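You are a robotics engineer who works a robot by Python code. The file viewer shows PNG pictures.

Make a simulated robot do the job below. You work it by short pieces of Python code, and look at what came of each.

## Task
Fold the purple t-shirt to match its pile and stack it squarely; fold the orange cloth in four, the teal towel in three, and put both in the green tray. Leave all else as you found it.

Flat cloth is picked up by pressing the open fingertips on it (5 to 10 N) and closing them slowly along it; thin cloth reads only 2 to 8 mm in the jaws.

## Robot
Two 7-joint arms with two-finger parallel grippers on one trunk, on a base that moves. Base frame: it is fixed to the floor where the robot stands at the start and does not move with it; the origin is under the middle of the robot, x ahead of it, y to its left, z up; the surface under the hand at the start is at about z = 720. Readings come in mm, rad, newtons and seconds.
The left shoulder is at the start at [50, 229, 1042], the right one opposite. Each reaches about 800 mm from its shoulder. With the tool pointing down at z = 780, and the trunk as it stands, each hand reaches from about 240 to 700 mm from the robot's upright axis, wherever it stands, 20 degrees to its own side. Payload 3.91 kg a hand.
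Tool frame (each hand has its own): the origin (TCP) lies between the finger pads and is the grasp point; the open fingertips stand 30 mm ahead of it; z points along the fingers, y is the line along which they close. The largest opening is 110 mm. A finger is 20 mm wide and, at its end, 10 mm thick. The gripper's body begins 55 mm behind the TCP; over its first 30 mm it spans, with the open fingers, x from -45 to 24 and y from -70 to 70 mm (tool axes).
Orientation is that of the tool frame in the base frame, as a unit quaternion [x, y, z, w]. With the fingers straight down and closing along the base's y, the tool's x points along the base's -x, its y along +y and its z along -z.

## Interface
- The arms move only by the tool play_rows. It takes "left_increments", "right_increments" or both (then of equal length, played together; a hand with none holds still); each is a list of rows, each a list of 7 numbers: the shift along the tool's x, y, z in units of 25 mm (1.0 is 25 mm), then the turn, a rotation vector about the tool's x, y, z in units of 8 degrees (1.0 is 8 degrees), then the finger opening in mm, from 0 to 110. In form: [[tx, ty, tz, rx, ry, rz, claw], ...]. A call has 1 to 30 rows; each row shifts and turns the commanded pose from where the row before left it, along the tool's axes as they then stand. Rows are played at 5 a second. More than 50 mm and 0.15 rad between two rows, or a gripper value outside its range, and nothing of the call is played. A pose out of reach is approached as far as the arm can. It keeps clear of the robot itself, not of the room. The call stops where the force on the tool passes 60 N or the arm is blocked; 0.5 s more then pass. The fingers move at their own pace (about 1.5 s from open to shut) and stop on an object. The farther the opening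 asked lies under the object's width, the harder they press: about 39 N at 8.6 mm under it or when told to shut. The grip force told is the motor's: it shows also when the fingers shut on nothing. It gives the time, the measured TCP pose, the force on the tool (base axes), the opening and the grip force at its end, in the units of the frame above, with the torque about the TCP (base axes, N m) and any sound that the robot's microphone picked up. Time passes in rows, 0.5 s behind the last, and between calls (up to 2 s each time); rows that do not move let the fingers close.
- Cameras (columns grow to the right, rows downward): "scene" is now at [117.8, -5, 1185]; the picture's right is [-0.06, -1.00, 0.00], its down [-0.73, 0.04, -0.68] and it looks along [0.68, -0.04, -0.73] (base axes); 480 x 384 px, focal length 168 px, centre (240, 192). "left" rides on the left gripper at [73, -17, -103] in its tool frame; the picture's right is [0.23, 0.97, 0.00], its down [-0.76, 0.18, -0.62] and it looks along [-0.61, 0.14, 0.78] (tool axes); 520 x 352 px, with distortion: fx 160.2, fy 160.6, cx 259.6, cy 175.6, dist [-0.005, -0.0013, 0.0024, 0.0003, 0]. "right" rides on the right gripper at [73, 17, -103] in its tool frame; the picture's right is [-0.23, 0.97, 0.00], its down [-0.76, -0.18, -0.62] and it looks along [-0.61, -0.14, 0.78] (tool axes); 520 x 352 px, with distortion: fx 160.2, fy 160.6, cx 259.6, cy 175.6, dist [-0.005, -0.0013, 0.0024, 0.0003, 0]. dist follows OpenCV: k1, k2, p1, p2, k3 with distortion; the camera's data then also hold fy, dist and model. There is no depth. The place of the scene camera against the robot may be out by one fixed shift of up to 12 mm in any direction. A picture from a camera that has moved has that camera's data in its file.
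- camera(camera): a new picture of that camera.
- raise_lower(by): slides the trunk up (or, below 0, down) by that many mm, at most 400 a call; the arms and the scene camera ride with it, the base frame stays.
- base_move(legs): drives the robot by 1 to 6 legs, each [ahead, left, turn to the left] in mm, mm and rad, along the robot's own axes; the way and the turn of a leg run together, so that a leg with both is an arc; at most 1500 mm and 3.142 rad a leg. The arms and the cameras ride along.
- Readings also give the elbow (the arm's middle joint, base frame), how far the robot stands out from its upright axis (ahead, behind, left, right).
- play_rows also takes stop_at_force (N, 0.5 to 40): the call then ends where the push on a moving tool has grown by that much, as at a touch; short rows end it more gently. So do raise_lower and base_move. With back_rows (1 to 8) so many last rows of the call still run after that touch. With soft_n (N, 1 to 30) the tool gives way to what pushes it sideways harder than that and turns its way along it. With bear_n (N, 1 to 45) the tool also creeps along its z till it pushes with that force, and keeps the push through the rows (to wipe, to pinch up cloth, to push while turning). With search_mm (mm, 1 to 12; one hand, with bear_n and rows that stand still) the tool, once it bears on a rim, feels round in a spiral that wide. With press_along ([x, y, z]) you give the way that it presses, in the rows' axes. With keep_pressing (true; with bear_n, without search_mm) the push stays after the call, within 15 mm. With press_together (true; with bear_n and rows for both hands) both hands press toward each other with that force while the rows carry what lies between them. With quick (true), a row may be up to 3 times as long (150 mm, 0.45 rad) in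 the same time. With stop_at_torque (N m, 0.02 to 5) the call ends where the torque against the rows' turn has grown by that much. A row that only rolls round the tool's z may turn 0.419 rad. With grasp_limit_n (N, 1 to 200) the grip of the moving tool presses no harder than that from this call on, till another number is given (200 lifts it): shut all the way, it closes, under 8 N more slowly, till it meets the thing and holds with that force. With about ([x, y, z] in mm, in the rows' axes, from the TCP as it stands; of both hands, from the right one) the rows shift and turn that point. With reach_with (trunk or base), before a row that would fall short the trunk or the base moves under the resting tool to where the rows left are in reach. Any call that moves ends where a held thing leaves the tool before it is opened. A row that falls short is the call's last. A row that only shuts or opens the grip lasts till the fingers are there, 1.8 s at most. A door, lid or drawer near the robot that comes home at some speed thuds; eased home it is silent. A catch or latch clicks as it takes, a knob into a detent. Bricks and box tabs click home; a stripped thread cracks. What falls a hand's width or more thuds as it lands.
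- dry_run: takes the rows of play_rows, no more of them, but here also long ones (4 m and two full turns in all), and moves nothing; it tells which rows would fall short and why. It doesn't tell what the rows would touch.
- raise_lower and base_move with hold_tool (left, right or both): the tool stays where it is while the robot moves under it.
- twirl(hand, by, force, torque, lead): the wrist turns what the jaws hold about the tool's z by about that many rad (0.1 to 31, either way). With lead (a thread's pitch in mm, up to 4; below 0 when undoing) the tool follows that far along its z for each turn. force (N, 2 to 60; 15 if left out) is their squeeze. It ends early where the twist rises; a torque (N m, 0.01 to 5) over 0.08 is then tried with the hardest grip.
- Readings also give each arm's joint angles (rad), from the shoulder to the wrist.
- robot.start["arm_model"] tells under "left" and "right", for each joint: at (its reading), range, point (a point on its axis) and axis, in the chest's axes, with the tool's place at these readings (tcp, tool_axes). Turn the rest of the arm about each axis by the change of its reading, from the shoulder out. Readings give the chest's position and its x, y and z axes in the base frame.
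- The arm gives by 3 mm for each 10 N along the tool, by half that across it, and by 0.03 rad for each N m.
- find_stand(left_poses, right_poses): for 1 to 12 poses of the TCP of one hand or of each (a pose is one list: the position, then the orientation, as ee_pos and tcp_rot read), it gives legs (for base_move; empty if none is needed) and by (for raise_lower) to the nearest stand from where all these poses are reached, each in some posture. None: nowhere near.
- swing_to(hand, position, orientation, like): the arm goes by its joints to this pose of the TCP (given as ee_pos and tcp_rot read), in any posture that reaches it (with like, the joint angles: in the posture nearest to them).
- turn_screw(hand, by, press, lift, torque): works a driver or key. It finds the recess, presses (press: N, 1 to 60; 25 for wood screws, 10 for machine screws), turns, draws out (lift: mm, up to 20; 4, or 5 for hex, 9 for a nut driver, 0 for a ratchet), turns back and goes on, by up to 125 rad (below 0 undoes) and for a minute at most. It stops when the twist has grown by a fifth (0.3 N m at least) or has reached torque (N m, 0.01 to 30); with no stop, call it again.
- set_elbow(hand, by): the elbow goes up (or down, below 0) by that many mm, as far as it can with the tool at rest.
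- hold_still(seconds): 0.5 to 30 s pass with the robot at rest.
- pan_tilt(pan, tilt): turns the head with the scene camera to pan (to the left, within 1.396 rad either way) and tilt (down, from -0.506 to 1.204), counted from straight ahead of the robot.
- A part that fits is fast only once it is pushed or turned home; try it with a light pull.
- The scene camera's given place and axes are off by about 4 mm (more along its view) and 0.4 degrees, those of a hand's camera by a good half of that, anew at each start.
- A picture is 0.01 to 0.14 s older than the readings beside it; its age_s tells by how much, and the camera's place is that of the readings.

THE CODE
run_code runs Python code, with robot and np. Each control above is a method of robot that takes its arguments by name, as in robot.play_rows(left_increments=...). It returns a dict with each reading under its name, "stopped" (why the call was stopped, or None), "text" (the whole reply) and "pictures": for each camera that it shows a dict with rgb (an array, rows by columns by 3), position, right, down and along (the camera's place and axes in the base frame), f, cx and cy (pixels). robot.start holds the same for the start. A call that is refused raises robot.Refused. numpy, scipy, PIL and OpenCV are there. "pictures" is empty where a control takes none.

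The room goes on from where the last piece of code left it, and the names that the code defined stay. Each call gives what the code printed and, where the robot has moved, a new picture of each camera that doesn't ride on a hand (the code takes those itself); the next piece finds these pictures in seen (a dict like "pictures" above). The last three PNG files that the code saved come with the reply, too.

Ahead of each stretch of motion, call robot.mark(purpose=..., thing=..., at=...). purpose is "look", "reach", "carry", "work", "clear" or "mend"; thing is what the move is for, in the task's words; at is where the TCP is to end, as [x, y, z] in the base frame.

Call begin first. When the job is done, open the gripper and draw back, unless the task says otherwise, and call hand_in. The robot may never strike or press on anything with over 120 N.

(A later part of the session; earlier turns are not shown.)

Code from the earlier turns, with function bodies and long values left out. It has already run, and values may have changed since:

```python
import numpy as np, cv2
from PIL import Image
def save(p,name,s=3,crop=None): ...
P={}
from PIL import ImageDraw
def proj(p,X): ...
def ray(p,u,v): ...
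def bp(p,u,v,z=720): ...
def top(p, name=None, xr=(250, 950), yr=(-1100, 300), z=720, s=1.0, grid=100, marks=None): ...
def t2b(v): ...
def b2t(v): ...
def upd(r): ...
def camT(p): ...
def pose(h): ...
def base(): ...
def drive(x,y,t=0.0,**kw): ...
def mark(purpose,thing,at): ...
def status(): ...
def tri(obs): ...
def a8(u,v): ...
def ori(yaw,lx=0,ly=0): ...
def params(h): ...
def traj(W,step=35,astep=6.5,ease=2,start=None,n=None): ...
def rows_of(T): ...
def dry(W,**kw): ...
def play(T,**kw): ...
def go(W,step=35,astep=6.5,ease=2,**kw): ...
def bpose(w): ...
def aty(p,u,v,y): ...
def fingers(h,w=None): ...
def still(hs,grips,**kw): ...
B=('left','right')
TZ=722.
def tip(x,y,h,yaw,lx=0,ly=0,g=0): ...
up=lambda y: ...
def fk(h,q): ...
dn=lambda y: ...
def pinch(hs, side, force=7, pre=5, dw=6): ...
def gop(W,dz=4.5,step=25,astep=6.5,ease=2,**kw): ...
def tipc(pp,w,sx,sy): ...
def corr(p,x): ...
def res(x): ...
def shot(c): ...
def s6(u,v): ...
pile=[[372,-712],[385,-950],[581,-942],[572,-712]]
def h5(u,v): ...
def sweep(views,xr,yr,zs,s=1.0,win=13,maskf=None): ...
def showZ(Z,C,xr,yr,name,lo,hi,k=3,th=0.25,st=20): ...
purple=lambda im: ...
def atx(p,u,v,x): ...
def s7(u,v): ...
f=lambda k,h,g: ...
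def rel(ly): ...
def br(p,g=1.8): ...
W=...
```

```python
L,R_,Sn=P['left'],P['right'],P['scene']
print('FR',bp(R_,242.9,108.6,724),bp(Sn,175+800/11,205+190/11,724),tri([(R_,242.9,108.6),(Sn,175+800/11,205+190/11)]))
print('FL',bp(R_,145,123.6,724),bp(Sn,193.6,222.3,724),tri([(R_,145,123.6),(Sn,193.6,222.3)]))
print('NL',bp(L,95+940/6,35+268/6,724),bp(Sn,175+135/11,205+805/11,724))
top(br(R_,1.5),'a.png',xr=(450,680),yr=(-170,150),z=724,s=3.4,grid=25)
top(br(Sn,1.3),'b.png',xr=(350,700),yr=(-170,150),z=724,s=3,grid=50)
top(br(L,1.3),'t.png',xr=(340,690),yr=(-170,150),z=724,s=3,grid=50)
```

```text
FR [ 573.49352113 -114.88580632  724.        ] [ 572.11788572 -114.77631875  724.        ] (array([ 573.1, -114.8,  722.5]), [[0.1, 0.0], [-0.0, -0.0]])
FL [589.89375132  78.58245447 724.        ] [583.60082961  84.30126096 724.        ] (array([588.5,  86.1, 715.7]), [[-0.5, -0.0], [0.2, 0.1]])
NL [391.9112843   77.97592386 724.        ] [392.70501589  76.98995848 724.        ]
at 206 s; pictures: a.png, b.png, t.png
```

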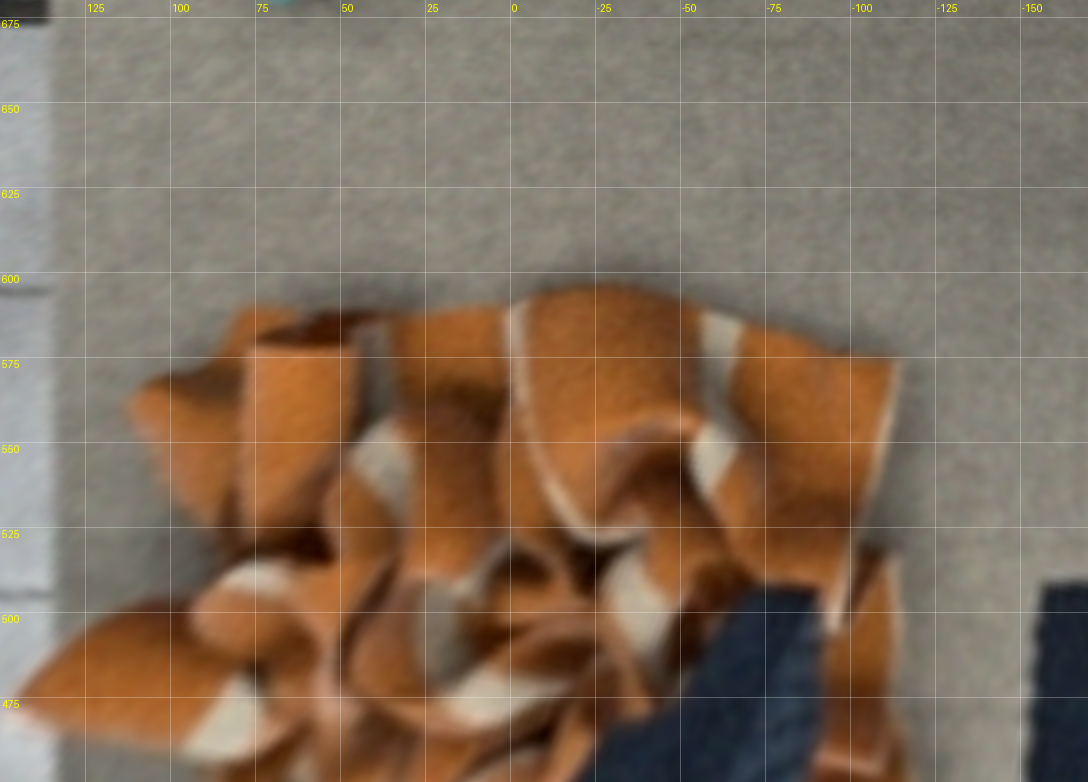

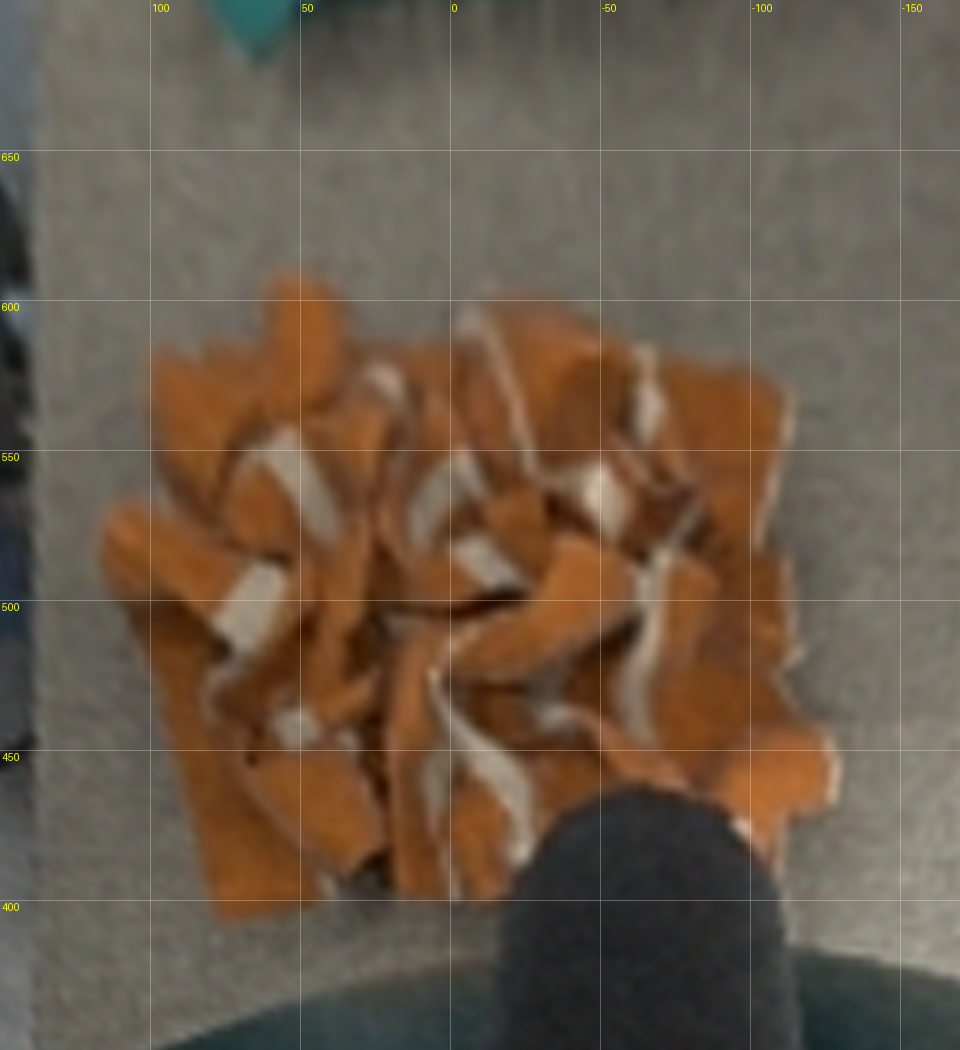

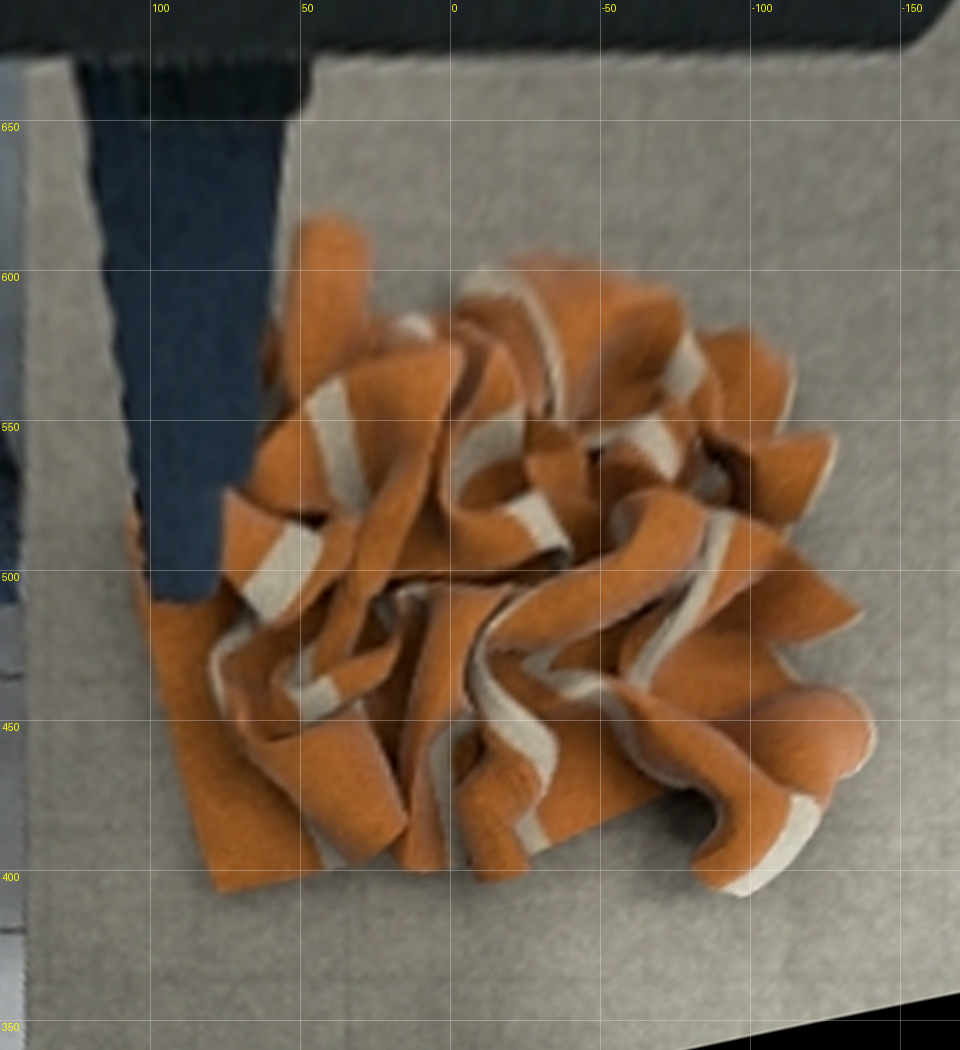

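```python
mark('reach','orange cloth',[584,70,760])
W={'left':[tip(520,85,130,-50,0,0,30),tip(585,72,65,-90,0,0,32)],
   'right':[tip(570,-120,130,-135,0,0,32),tip(570,-94,65,-102,0,0,34)]}
r=dry(W,astep=8)
if 'every row' in r['text']:
    go(W,astep=8); status()
shot('scene'); shot('left'); shot('right')
save(br(P['left'],1.3),'l.png',2); save(br(P['right'],1.4),'r.png',2)
ims=[]
top(br(P['left'],1.4),'a.png',xr=(520,640),yr=(10,130),z=724,s=5,grid=20,marks=fingers('left')); ims.append(np.array(Image.open('a.png').convert('RGB')))
top(br(P['right'],1.4),'a.png',xr=(510,630),yr=(-155,-35),z=724,s=5,grid=20,marks=fingers('right')); ims.append(np.array(Image.open('a.png').convert('RGB')))
Image.fromarray(np.hstack(ims)).save('a.png')
```

```text
rows 14 | every row is in reach
left [585.   72.5 817. ] z [-0. -0. -1.] y [ 1. -0. -0.] F [-0.2 -0.1  0.2] w 31.4 gf 0.1 q [ 1.47  0.62 -1.76  1.68  1.46 -1.33 -0.49]
right [569.7 -94.7 817.1] z [-0.  0. -1.] y [ 0.98 -0.2  -0.  ] F [-0.2 -0.1  0.1] w 32.2 gf 0.1 q [ 1.44  0.3  -1.73  1.56 -1.69  1.37 -0.08]
base [ 1.22827e+02 -7.29360e+01  1.00000e-03] chest [130.3, -49.8, 1110.5] clock 208.8
at 209 s; pictures: scene, l.png, r.png, a.png
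```

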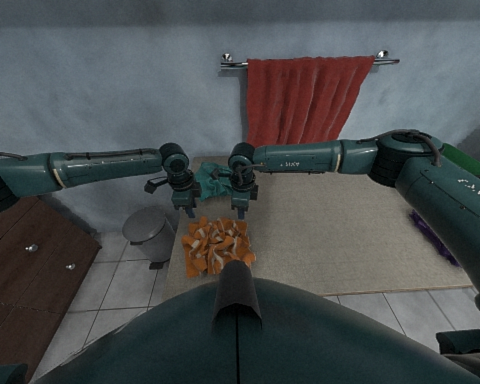

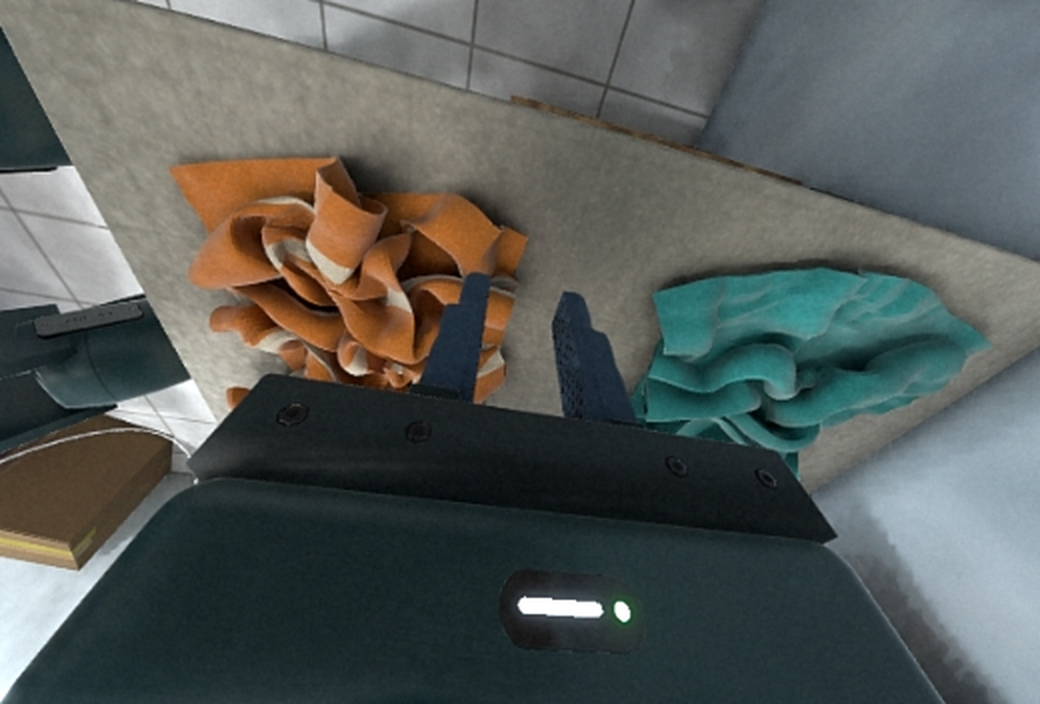

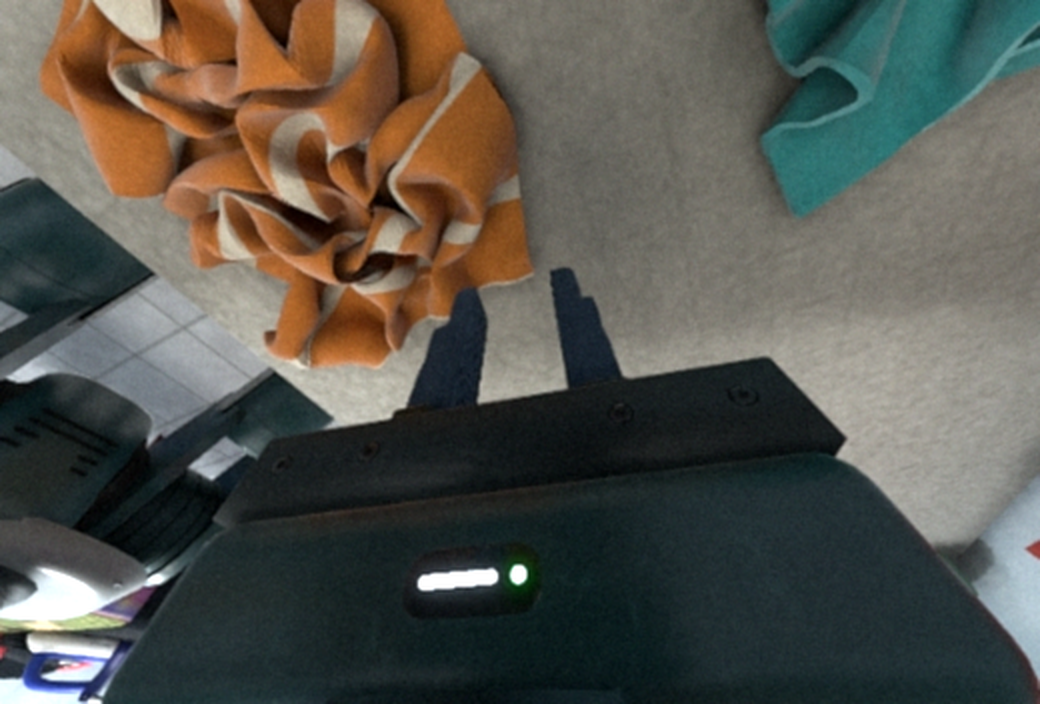

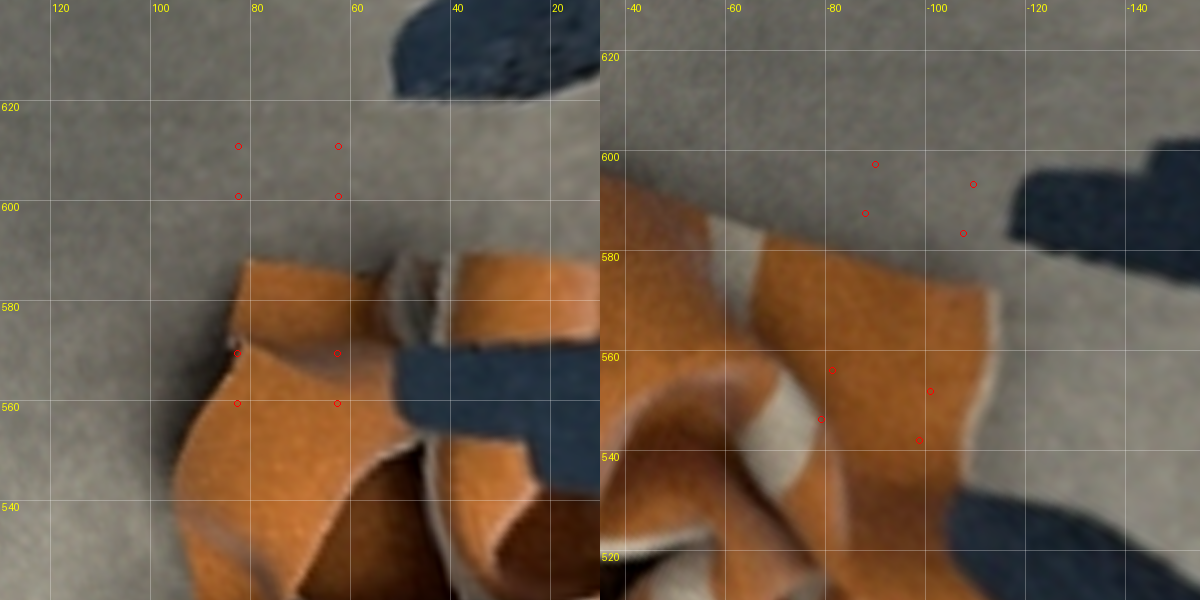

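```python
W={'left':[tip(592,71,24,-90,0,0,32),tip(586,71,8,-90,0,0,32)],
   'right':[tip(568,-96,26,-102,0,0,32),tip(567,-96,8,-102,0,0,32)]}
go(W,step=18); 
shot('left'); save(br(P['left'],1.3),'a.png',4,(170,70,340,210))
pinch(B,-1,force=7,pre=5); status()
shot('left'); shot('right')
save(br(P['left'],1.3),'l.png',4,(170,70,340,210)); save(br(P['right'],1.4),'r.png',4,(170,70,340,210))
```

```text
left [575.8  69.8 752.3] z [ 0.01  0.   -1.  ] y [ 1.   -0.    0.01] F [ 3.2 -0.3  7. ] w 1.8 gf 38.7 q [ 1.36  0.58 -1.83  1.63  1.35 -1.21 -0.46]
right [556.5 -92.2 751.2] z [ 0.01  0.   -1.  ] y [ 0.98 -0.21  0.01] F [ 3.8 -1.2  7.7] w 3.1 gf 5.6 q [ 1.33  0.27 -1.8   1.52 -1.8   1.27 -0.04]
base [ 1.22944e+02 -7.28560e+01  1.00000e-03] chest [129.9, -50.2, 1110.2] clock 213.1
at 213 s; pictures: scene, a.png, l.png, r.png
```

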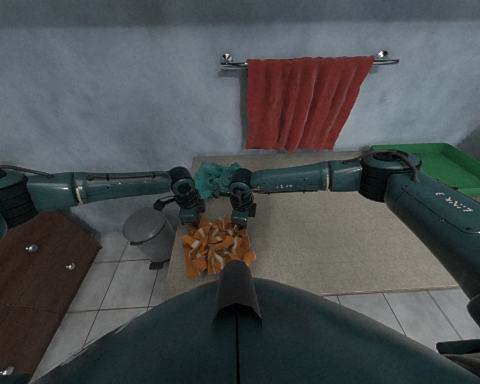

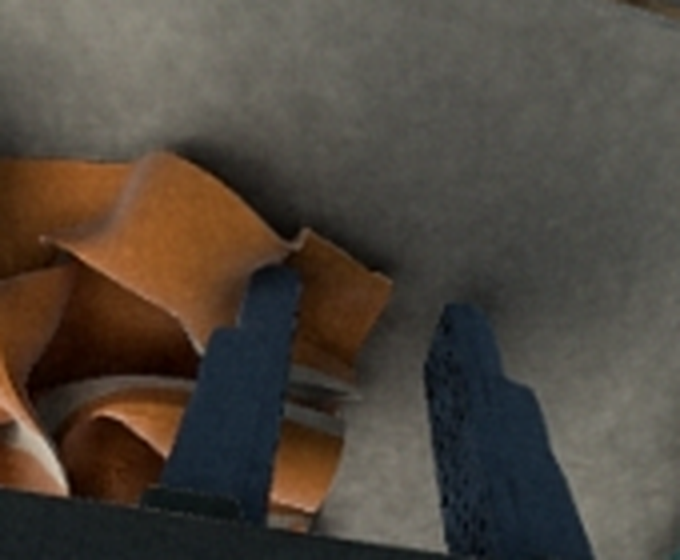

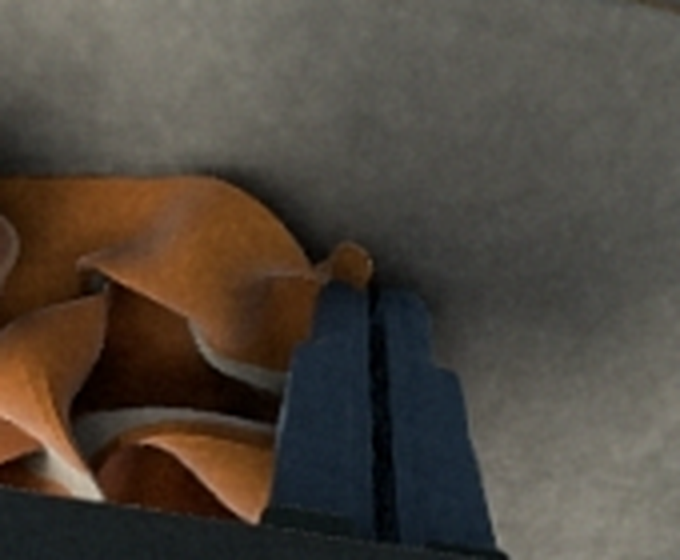

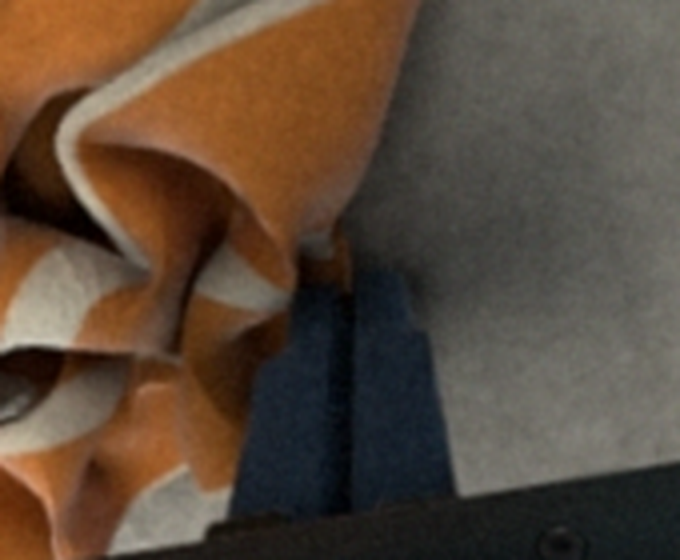

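```python
mark('work','orange cloth',[580,50,1090])
W={'left':[tip(578,68,60,-90,0,0),tip(580,60,180,-90,5,0),tip(585,55,340,-90,15,0)],
   'right':[tip(562,-105,60,-100,0,0),tip(575,-165,180,-94,5,0),tip(585,-215,340,-90,15,0)]}
r=dry(W,step=30)
if 'every row' in r['text']:
    gop(W,step=30); status()
shot('scene'); shot('left'); shot('right')
save(br(P['scene'],1.2),'s.png',2);save(br(P['left'],1.3),'l.png',2); save(br(P['right'],1.3),'r.png',2)
```

```text
rows 15 | every row is in reach
left [ 576.8   54.4 1091.6] z [ 0.25  0.   -0.97] y [0.97 0.01 0.25] F [-0.3  0.1 -0.1] w 1.8 gf 39.0 q [ 1.94  0.62 -1.49  1.8   1.7  -1.69 -0.38]
right [ 577.2 -214.  1093.3] z [ 0.25 -0.   -0.97] y [0.97 0.   0.25] F [ 0.3 -0.2 -0.4] w 2.8 gf 4.3 q [ 1.92  0.67 -1.47  1.82 -1.45  1.71 -0.41]
base [ 1.22827e+02 -7.29360e+01  1.00000e-03] chest [130.3, -49.9, 1110.3] clock 216.6
at 217 s; pictures: scene, s.png, l.png, r.png
```

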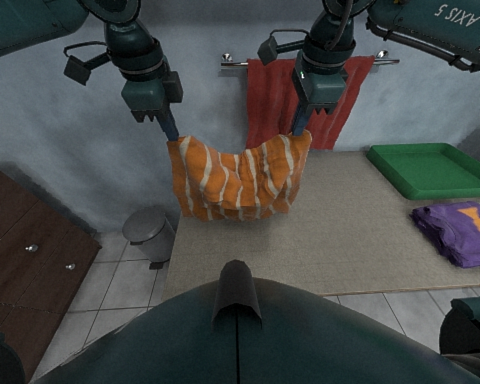

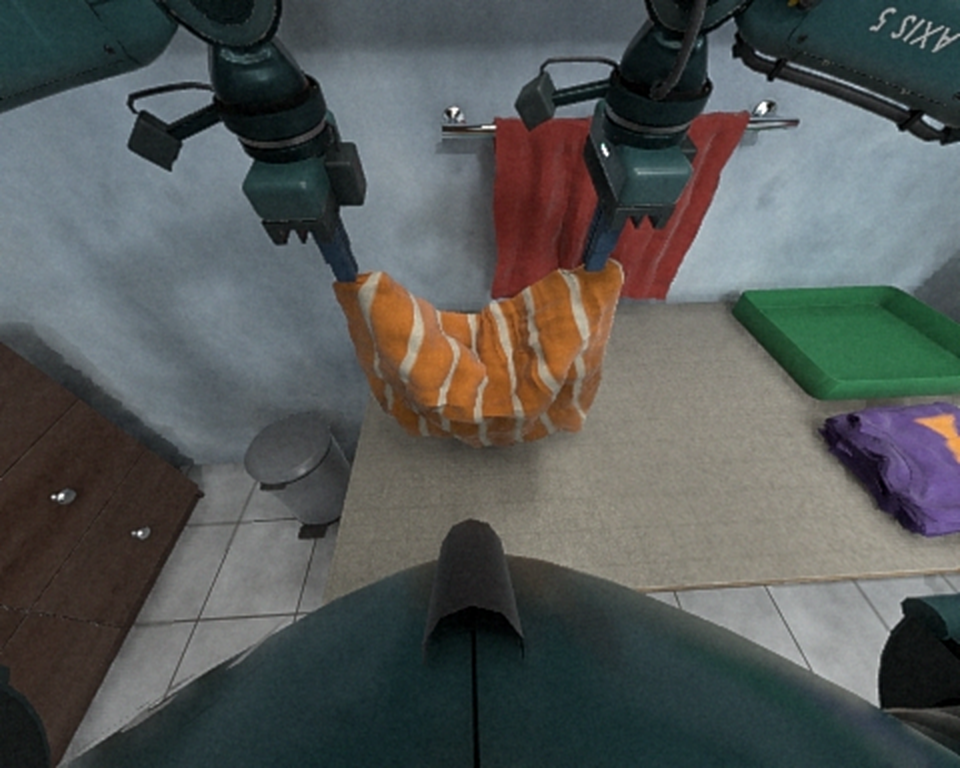

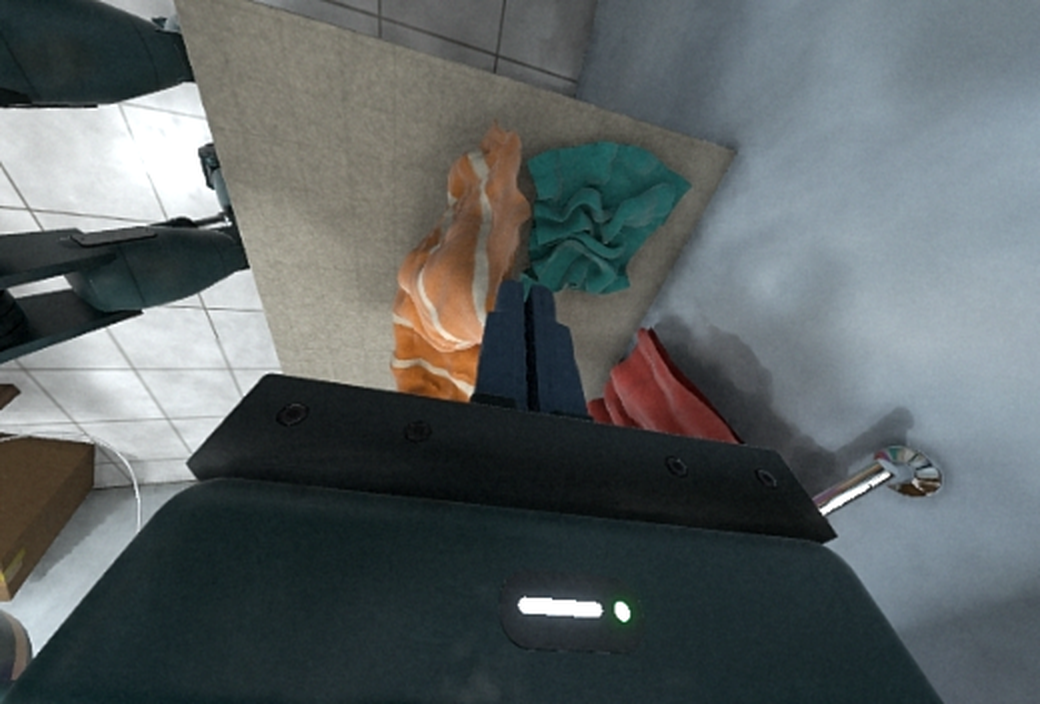

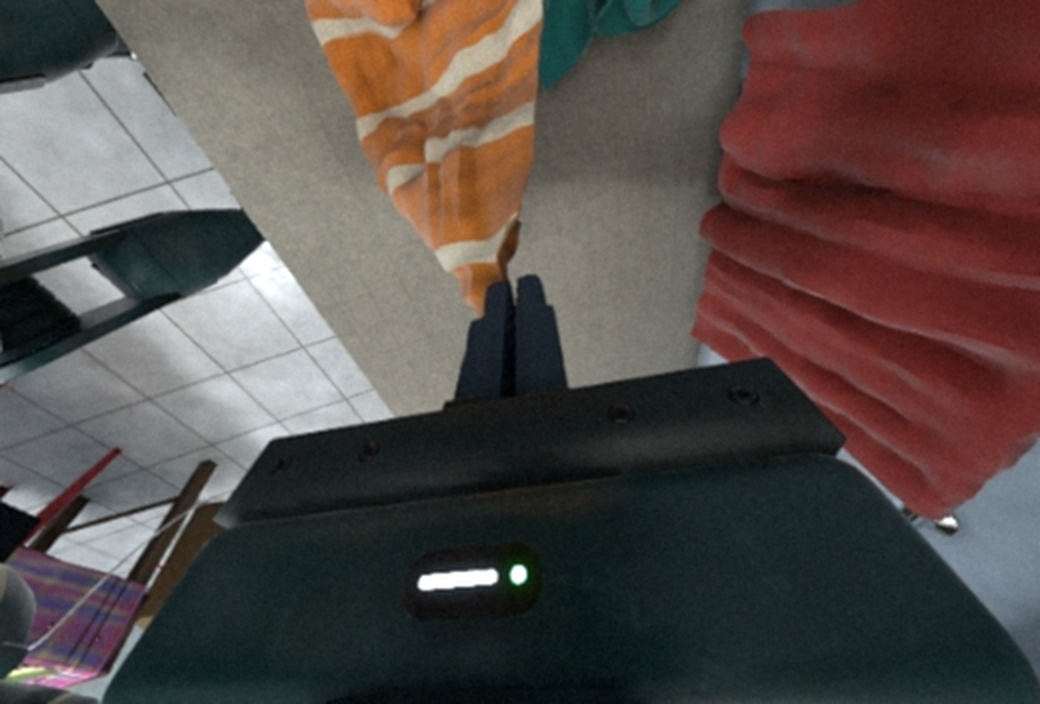

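```python
save(br(P['scene'],1.2),'s.png',6,(155,120,325,235))
def front(p,name,x,yr,zr,s=2.5,grid=50):
    H=int((zr[1]-zr[0])*s);Wd=int((yr[1]-yr[0])*s)
    zs=zr[1]-(np.arange(H)+.5)/s; ys=yr[1]-(np.arange(Wd)+.5)/s
    X=np.stack([np.full((H,Wd),x),np.repeat(ys[None],H,0),np.repeat(zs[:,None],Wd,1)],-1)
    uv=proj(p,X).astype(np.float32)-0.5
    im=Image.fromarray(cv2.remap(p['rgb'],uv[...,0],uv[...,1],cv2.INTER_CUBIC)); d=ImageDraw.Draw(im,'RGBA')
    for z in np.arange(np.ceil((zr[0]-TZ)/grid)*grid,zr[1]-TZ,grid):
        r=(zr[1]-TZ-z)*s; d.line([(0,r),(Wd,r)],fill=(255,255,255,70)); d.text((2,r+1),'h%d'%z,fill=(255,255,0))
    for y in np.arange(np.ceil(yr[0]/grid)*grid,yr[1],grid):
        c=(yr[1]-y)*s; d.line([(c,0),(c,H)],fill=(255,255,255,70)); d.text((c+2,2),str(int(y)),fill=(255,255,0))
    im.save(name)
front(br(P['scene'],1.2),'a.png',585,(-300,150),(700,1100))
```

```text
at 217 s; pictures: s.png, a.png
```

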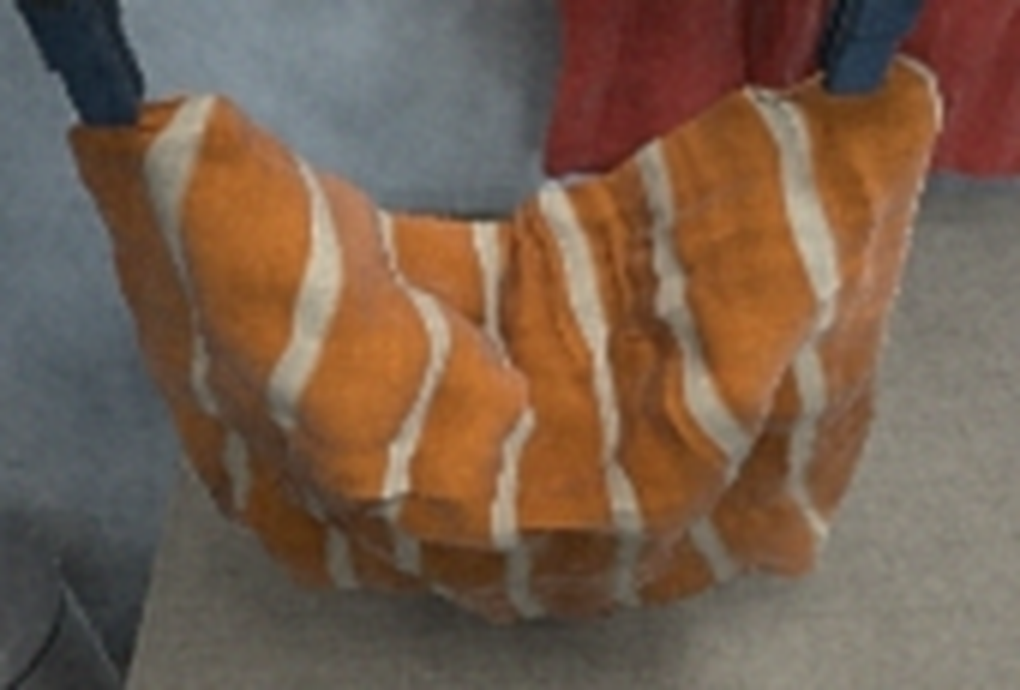

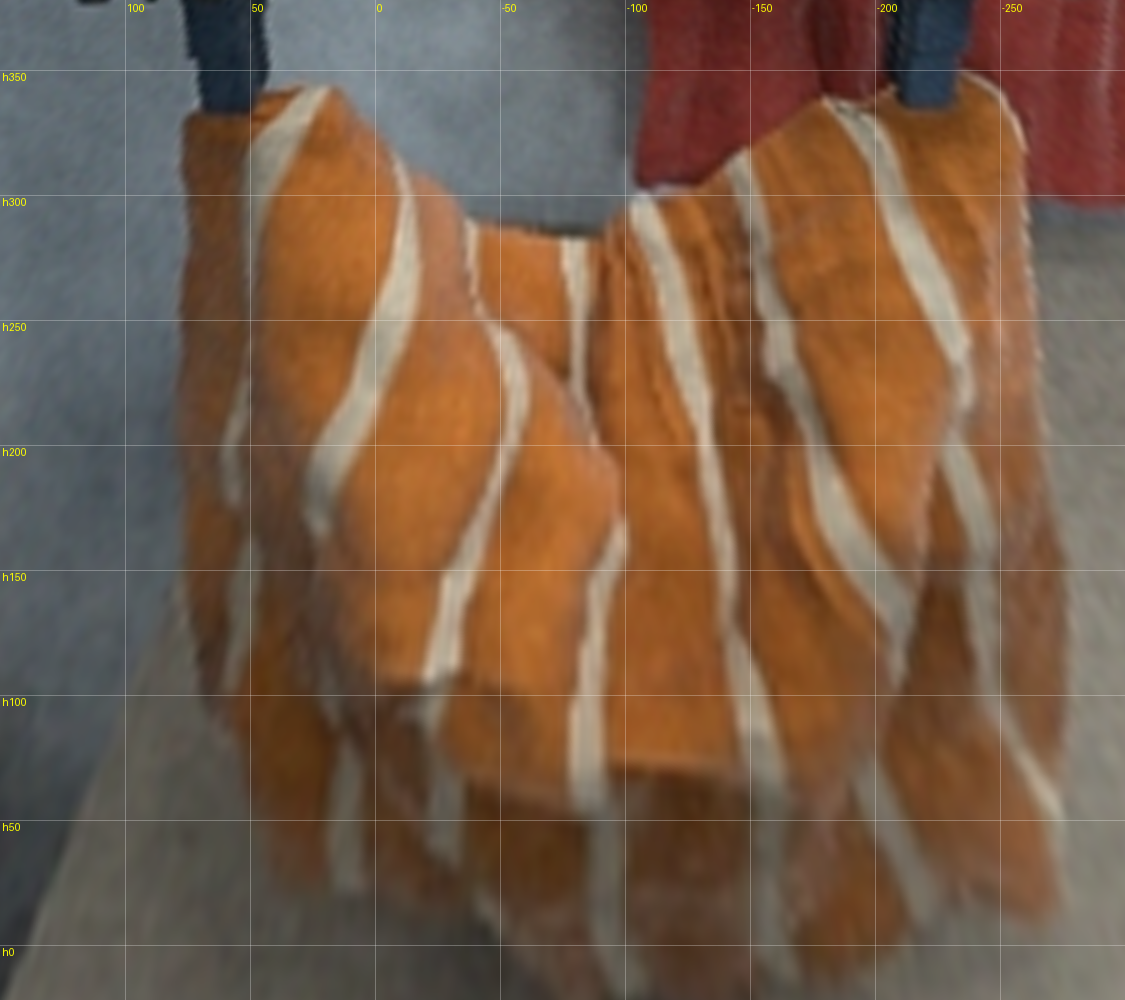

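```python
W={'left':[tip(560,95,375,-90,15,0)],'right':[tip(560,-245,375,-90,15,0)]}
go(W,step=20); status()
shot('scene'); shot('left'); shot('right')
front(br(P['scene'],1.2),'a.png',560,(-320,170),(700,1130),s=2.2)
save(br(P['left'],1.3),'l.png',2); save(br(P['right'],1.3),'r.png',2)
```

```text
left [ 552.7   95.6 1125.8] z [ 0.26  0.01 -0.96] y [ 0.96 -0.01  0.26] F [-0.3 -0.   0.2] w 1.8 gf 39.3 q [ 2.02  0.75 -1.46  1.87  1.77 -1.76 -0.43]
right [ 552.3 -245.4 1125.2] z [ 0.26 -0.   -0.96] y [0.96 0.   0.26] F [ 0.5 -0.1 -0.3] w 2.8 gf 4.3 q [ 1.98  0.77 -1.42  1.89 -1.39  1.78 -0.43]
base [ 1.22846e+02 -7.28380e+01  1.00000e-03] chest [130.3, -49.9, 1110.7] clock 220.5
at 221 s; pictures: scene, a.png, l.png, r.png
```

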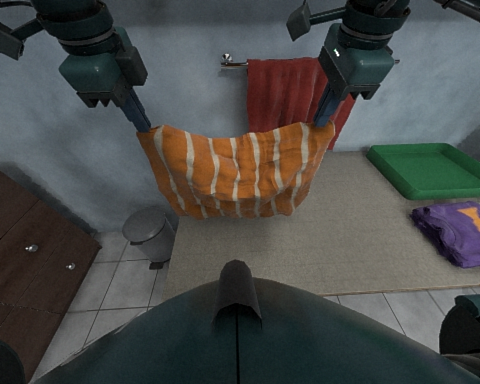

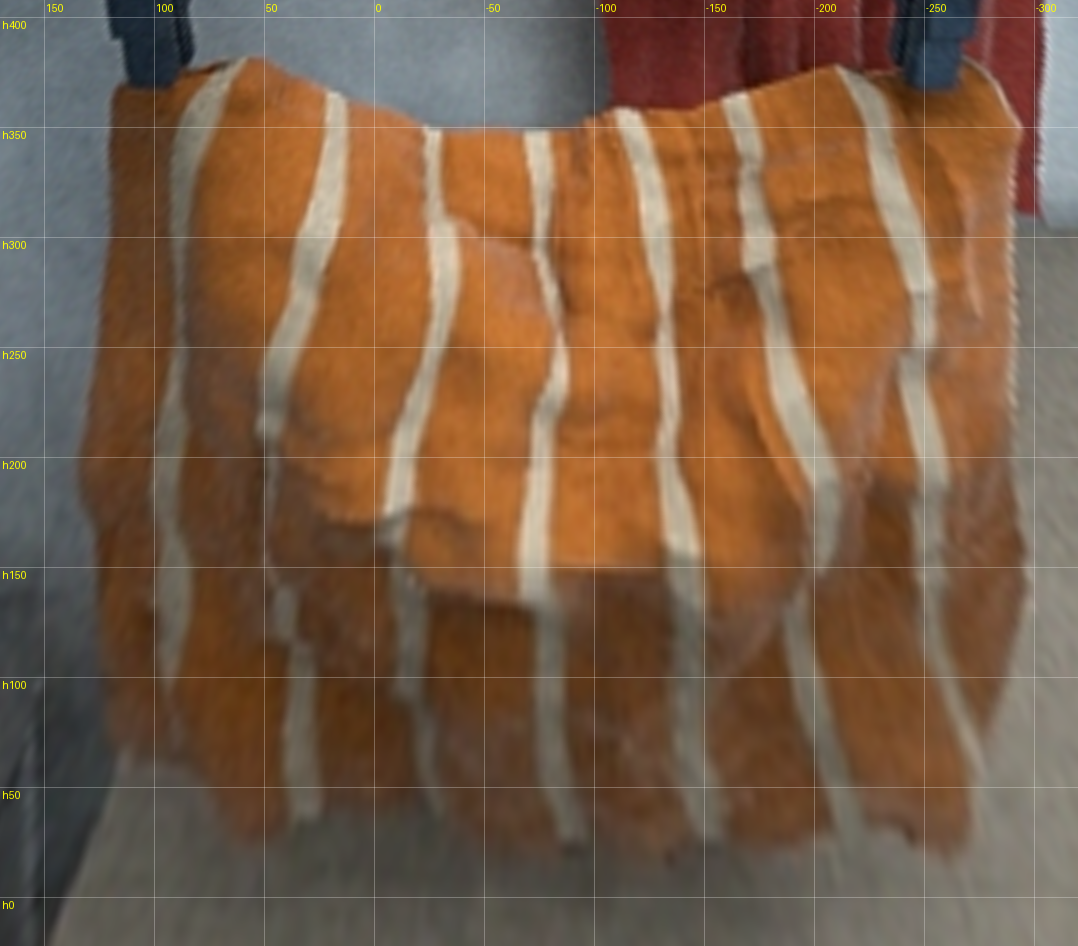

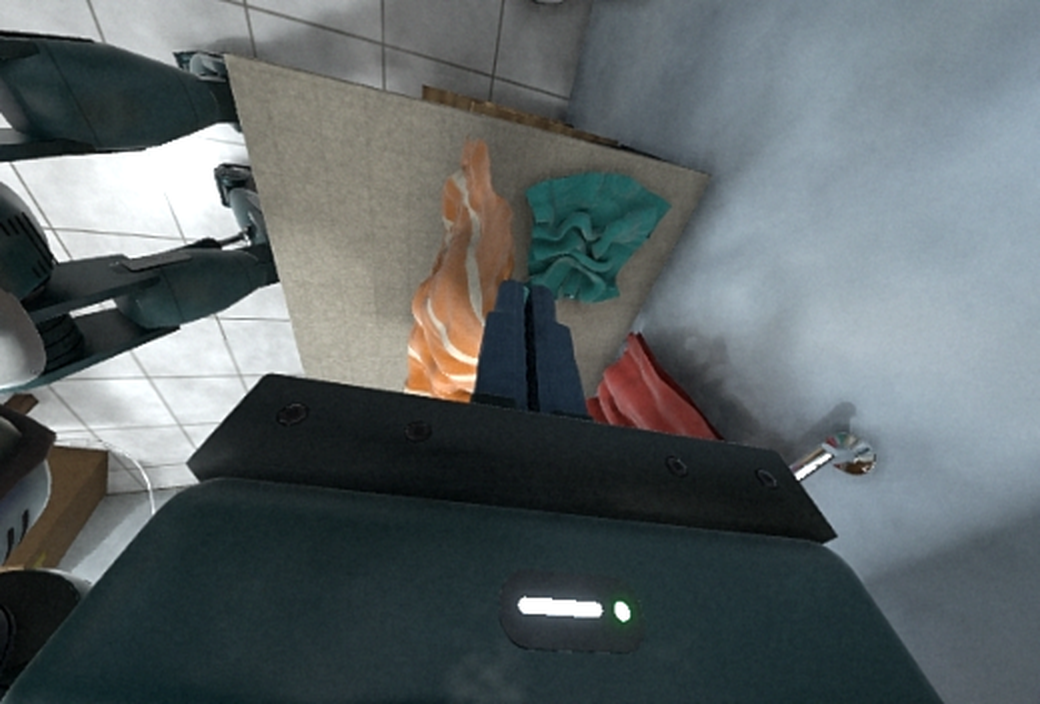

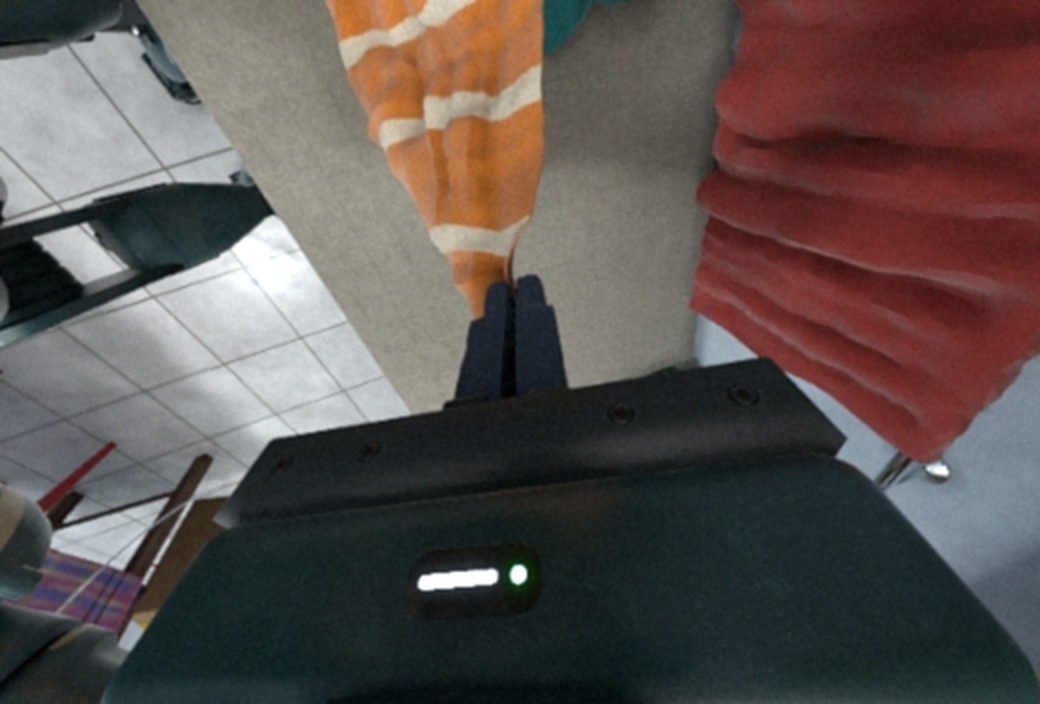

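```python
W={'left':[tip(560,103,380,-90,15,0)],'right':[tip(560,-255,380,-90,15,0)]}
go(W,step=5,ease=0.5,stop_at_force=2.5); status()
mark('carry','orange cloth',[530,-250,1130])
drive(95,-430,0.0); status()
shot('scene'); shot('left'); shot('right')
front(br(P['scene'],1.2),'a.png',pose('left')[0][0]+8,(-680,-190),(700,1130),s=2.2)
save(br(P['left'],1.3),'l.png',2)
```

```text
left [ 552.2  102.8 1131.8] z [ 0.26 -0.   -0.97] y [ 0.97 -0.    0.26] F [-0.3 -0.3  0. ] w 1.8 gf 39.3 q [ 2.02  0.77 -1.45  1.87  1.78 -1.77 -0.45]
right [ 551.9 -254.4 1131.6] z [ 0.26  0.   -0.97] y [0.97 0.   0.26] F [-0.2  0.6 -0.4] w 2.8 gf 4.1 q [ 1.99  0.79 -1.41  1.87 -1.38  1.8  -0.46]
base [ 1.22846e+02 -7.28380e+01  1.00000e-03] chest [130.3, -49.9, 1110.7] clock 224.1
left [ 525.2 -257.8 1131.3] z [ 0.26 -0.   -0.97] y [ 0.97 -0.01  0.26] F [-0.1 -0.1 -0.1] w 1.8 gf 39.0 q [ 2.02  0.77 -1.45  1.87  1.78 -1.77 -0.45]
right [ 523.6 -614.7 1131. ] z [ 0.26 -0.   -0.97] y [ 0.97 -0.    0.26] F [ 0.2 -0.2 -0.1] w 2.8 gf 4.4 q [ 1.99  0.79 -1.41  1.87 -1.38  1.8  -0.46]
base [ 9.14490e+01 -4.32393e+02 -2.00000e-03] chest [168.1, -407.3, 1110.7] clock 228.0
at 228 s; pictures: scene, a.png, l.png
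```

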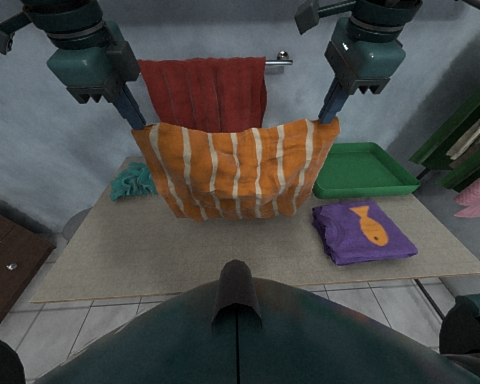

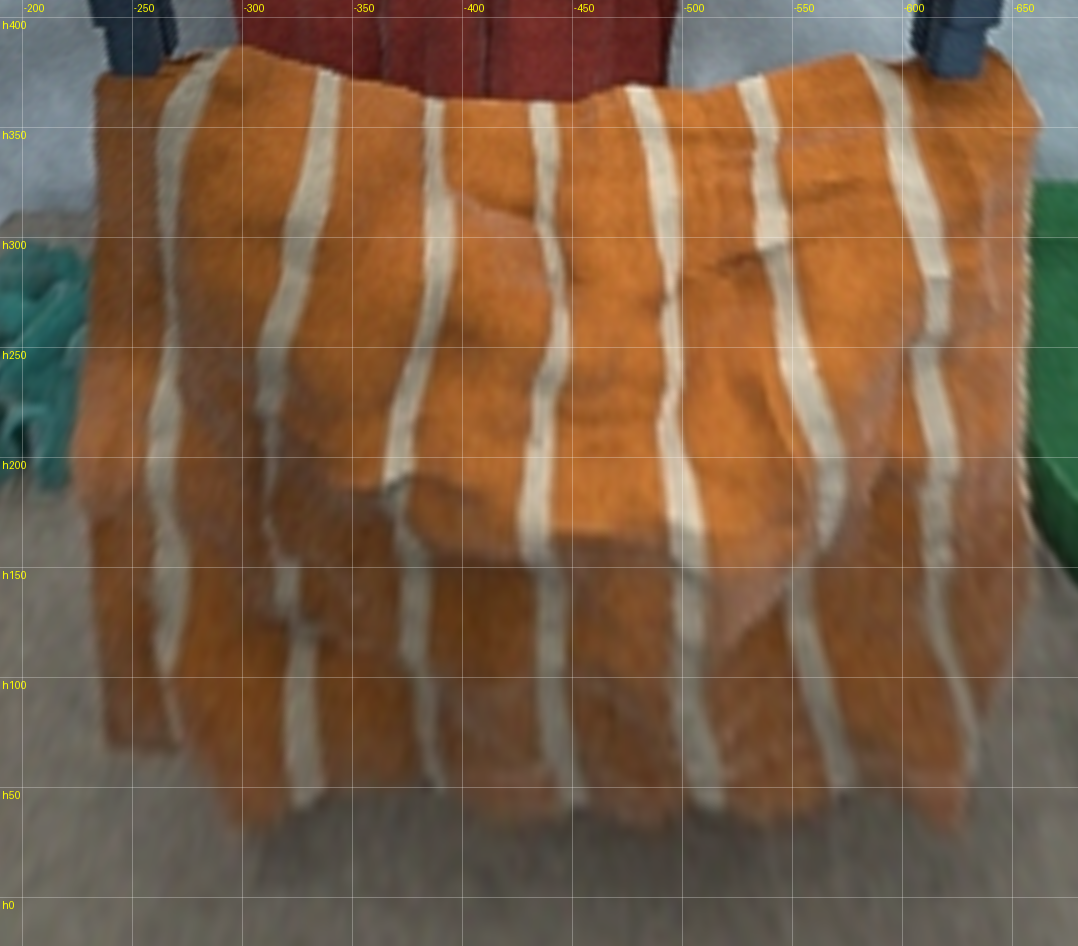

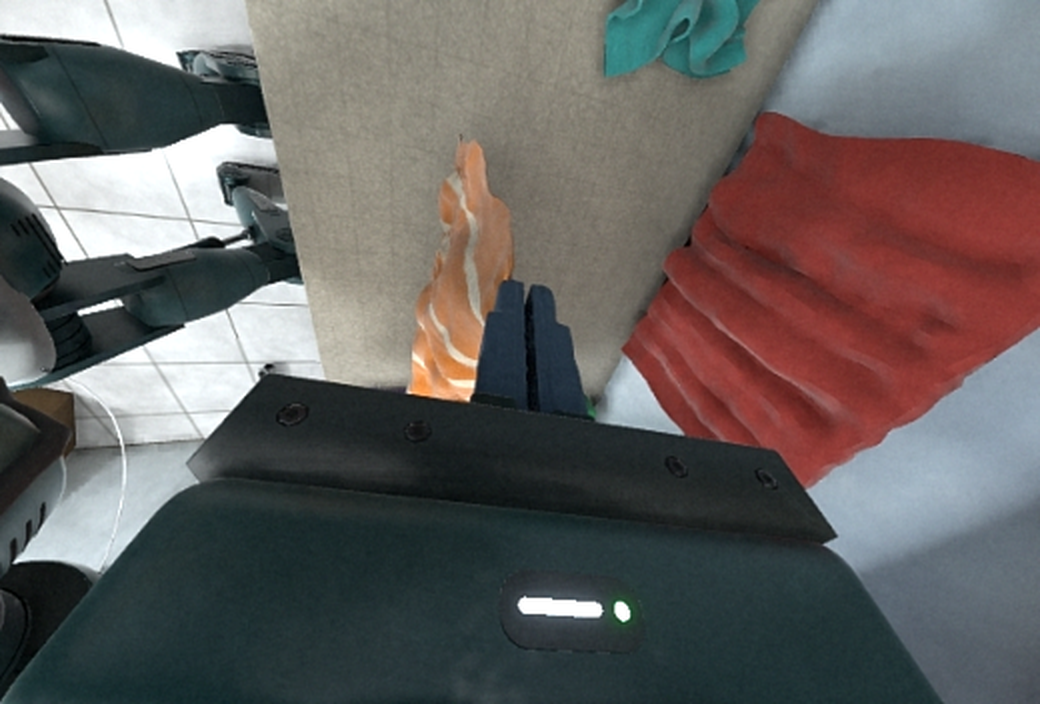

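```python
mark('work','orange cloth',[650,-258,880])
path=[(440,385,5),(378,365,0),(400,325,0),(455,275,0),(525,220,-4),(600,165,-8),(655,125,-10)]
W={'left':[tip(x,-257,h,-90,l,0) for x,h,l in path],'right':[tip(x,-616,h,-90,l,0) for x,h,l in path]}
r=dry(W,step=28)
if 'every row' in r['text']:
    go(W,step=28); status()
shot('scene'); shot('left'); shot('right')
top(br(P['scene'],1.2),'t.png',xr=(320,720),yr=(-720,-180),z=724,s=2,grid=50)
save(br(P['left'],1.3),'l.png',2); save(br(P['right'],1.3),'r.png',2)
```

```text
rows 21 | every row is in reach
left [ 659.9 -257.4  876.6] z [-0.17 -0.   -0.99] y [ 0.99 -0.   -0.17] F [-0.3 -0.1  0.2] w 1.8 gf 39.0 q [ 1.56  0.39 -1.7   1.    1.74 -1.59 -0.97]
right [ 660.2 -616.2  876.8] z [-0.17  0.   -0.98] y [ 0.98  0.   -0.17] F [-0.2 -0.4  0.1] w 2.6 gf 4.0 q [ 1.58  0.4  -1.74  0.99 -1.38  1.58 -1.  ]
base [ 9.14300e+01 -4.32492e+02 -2.00000e-03] chest [167.6, -407.3, 1103.5] clock 233.2
at 233 s; pictures: scene, t.png, l.png, r.png
```

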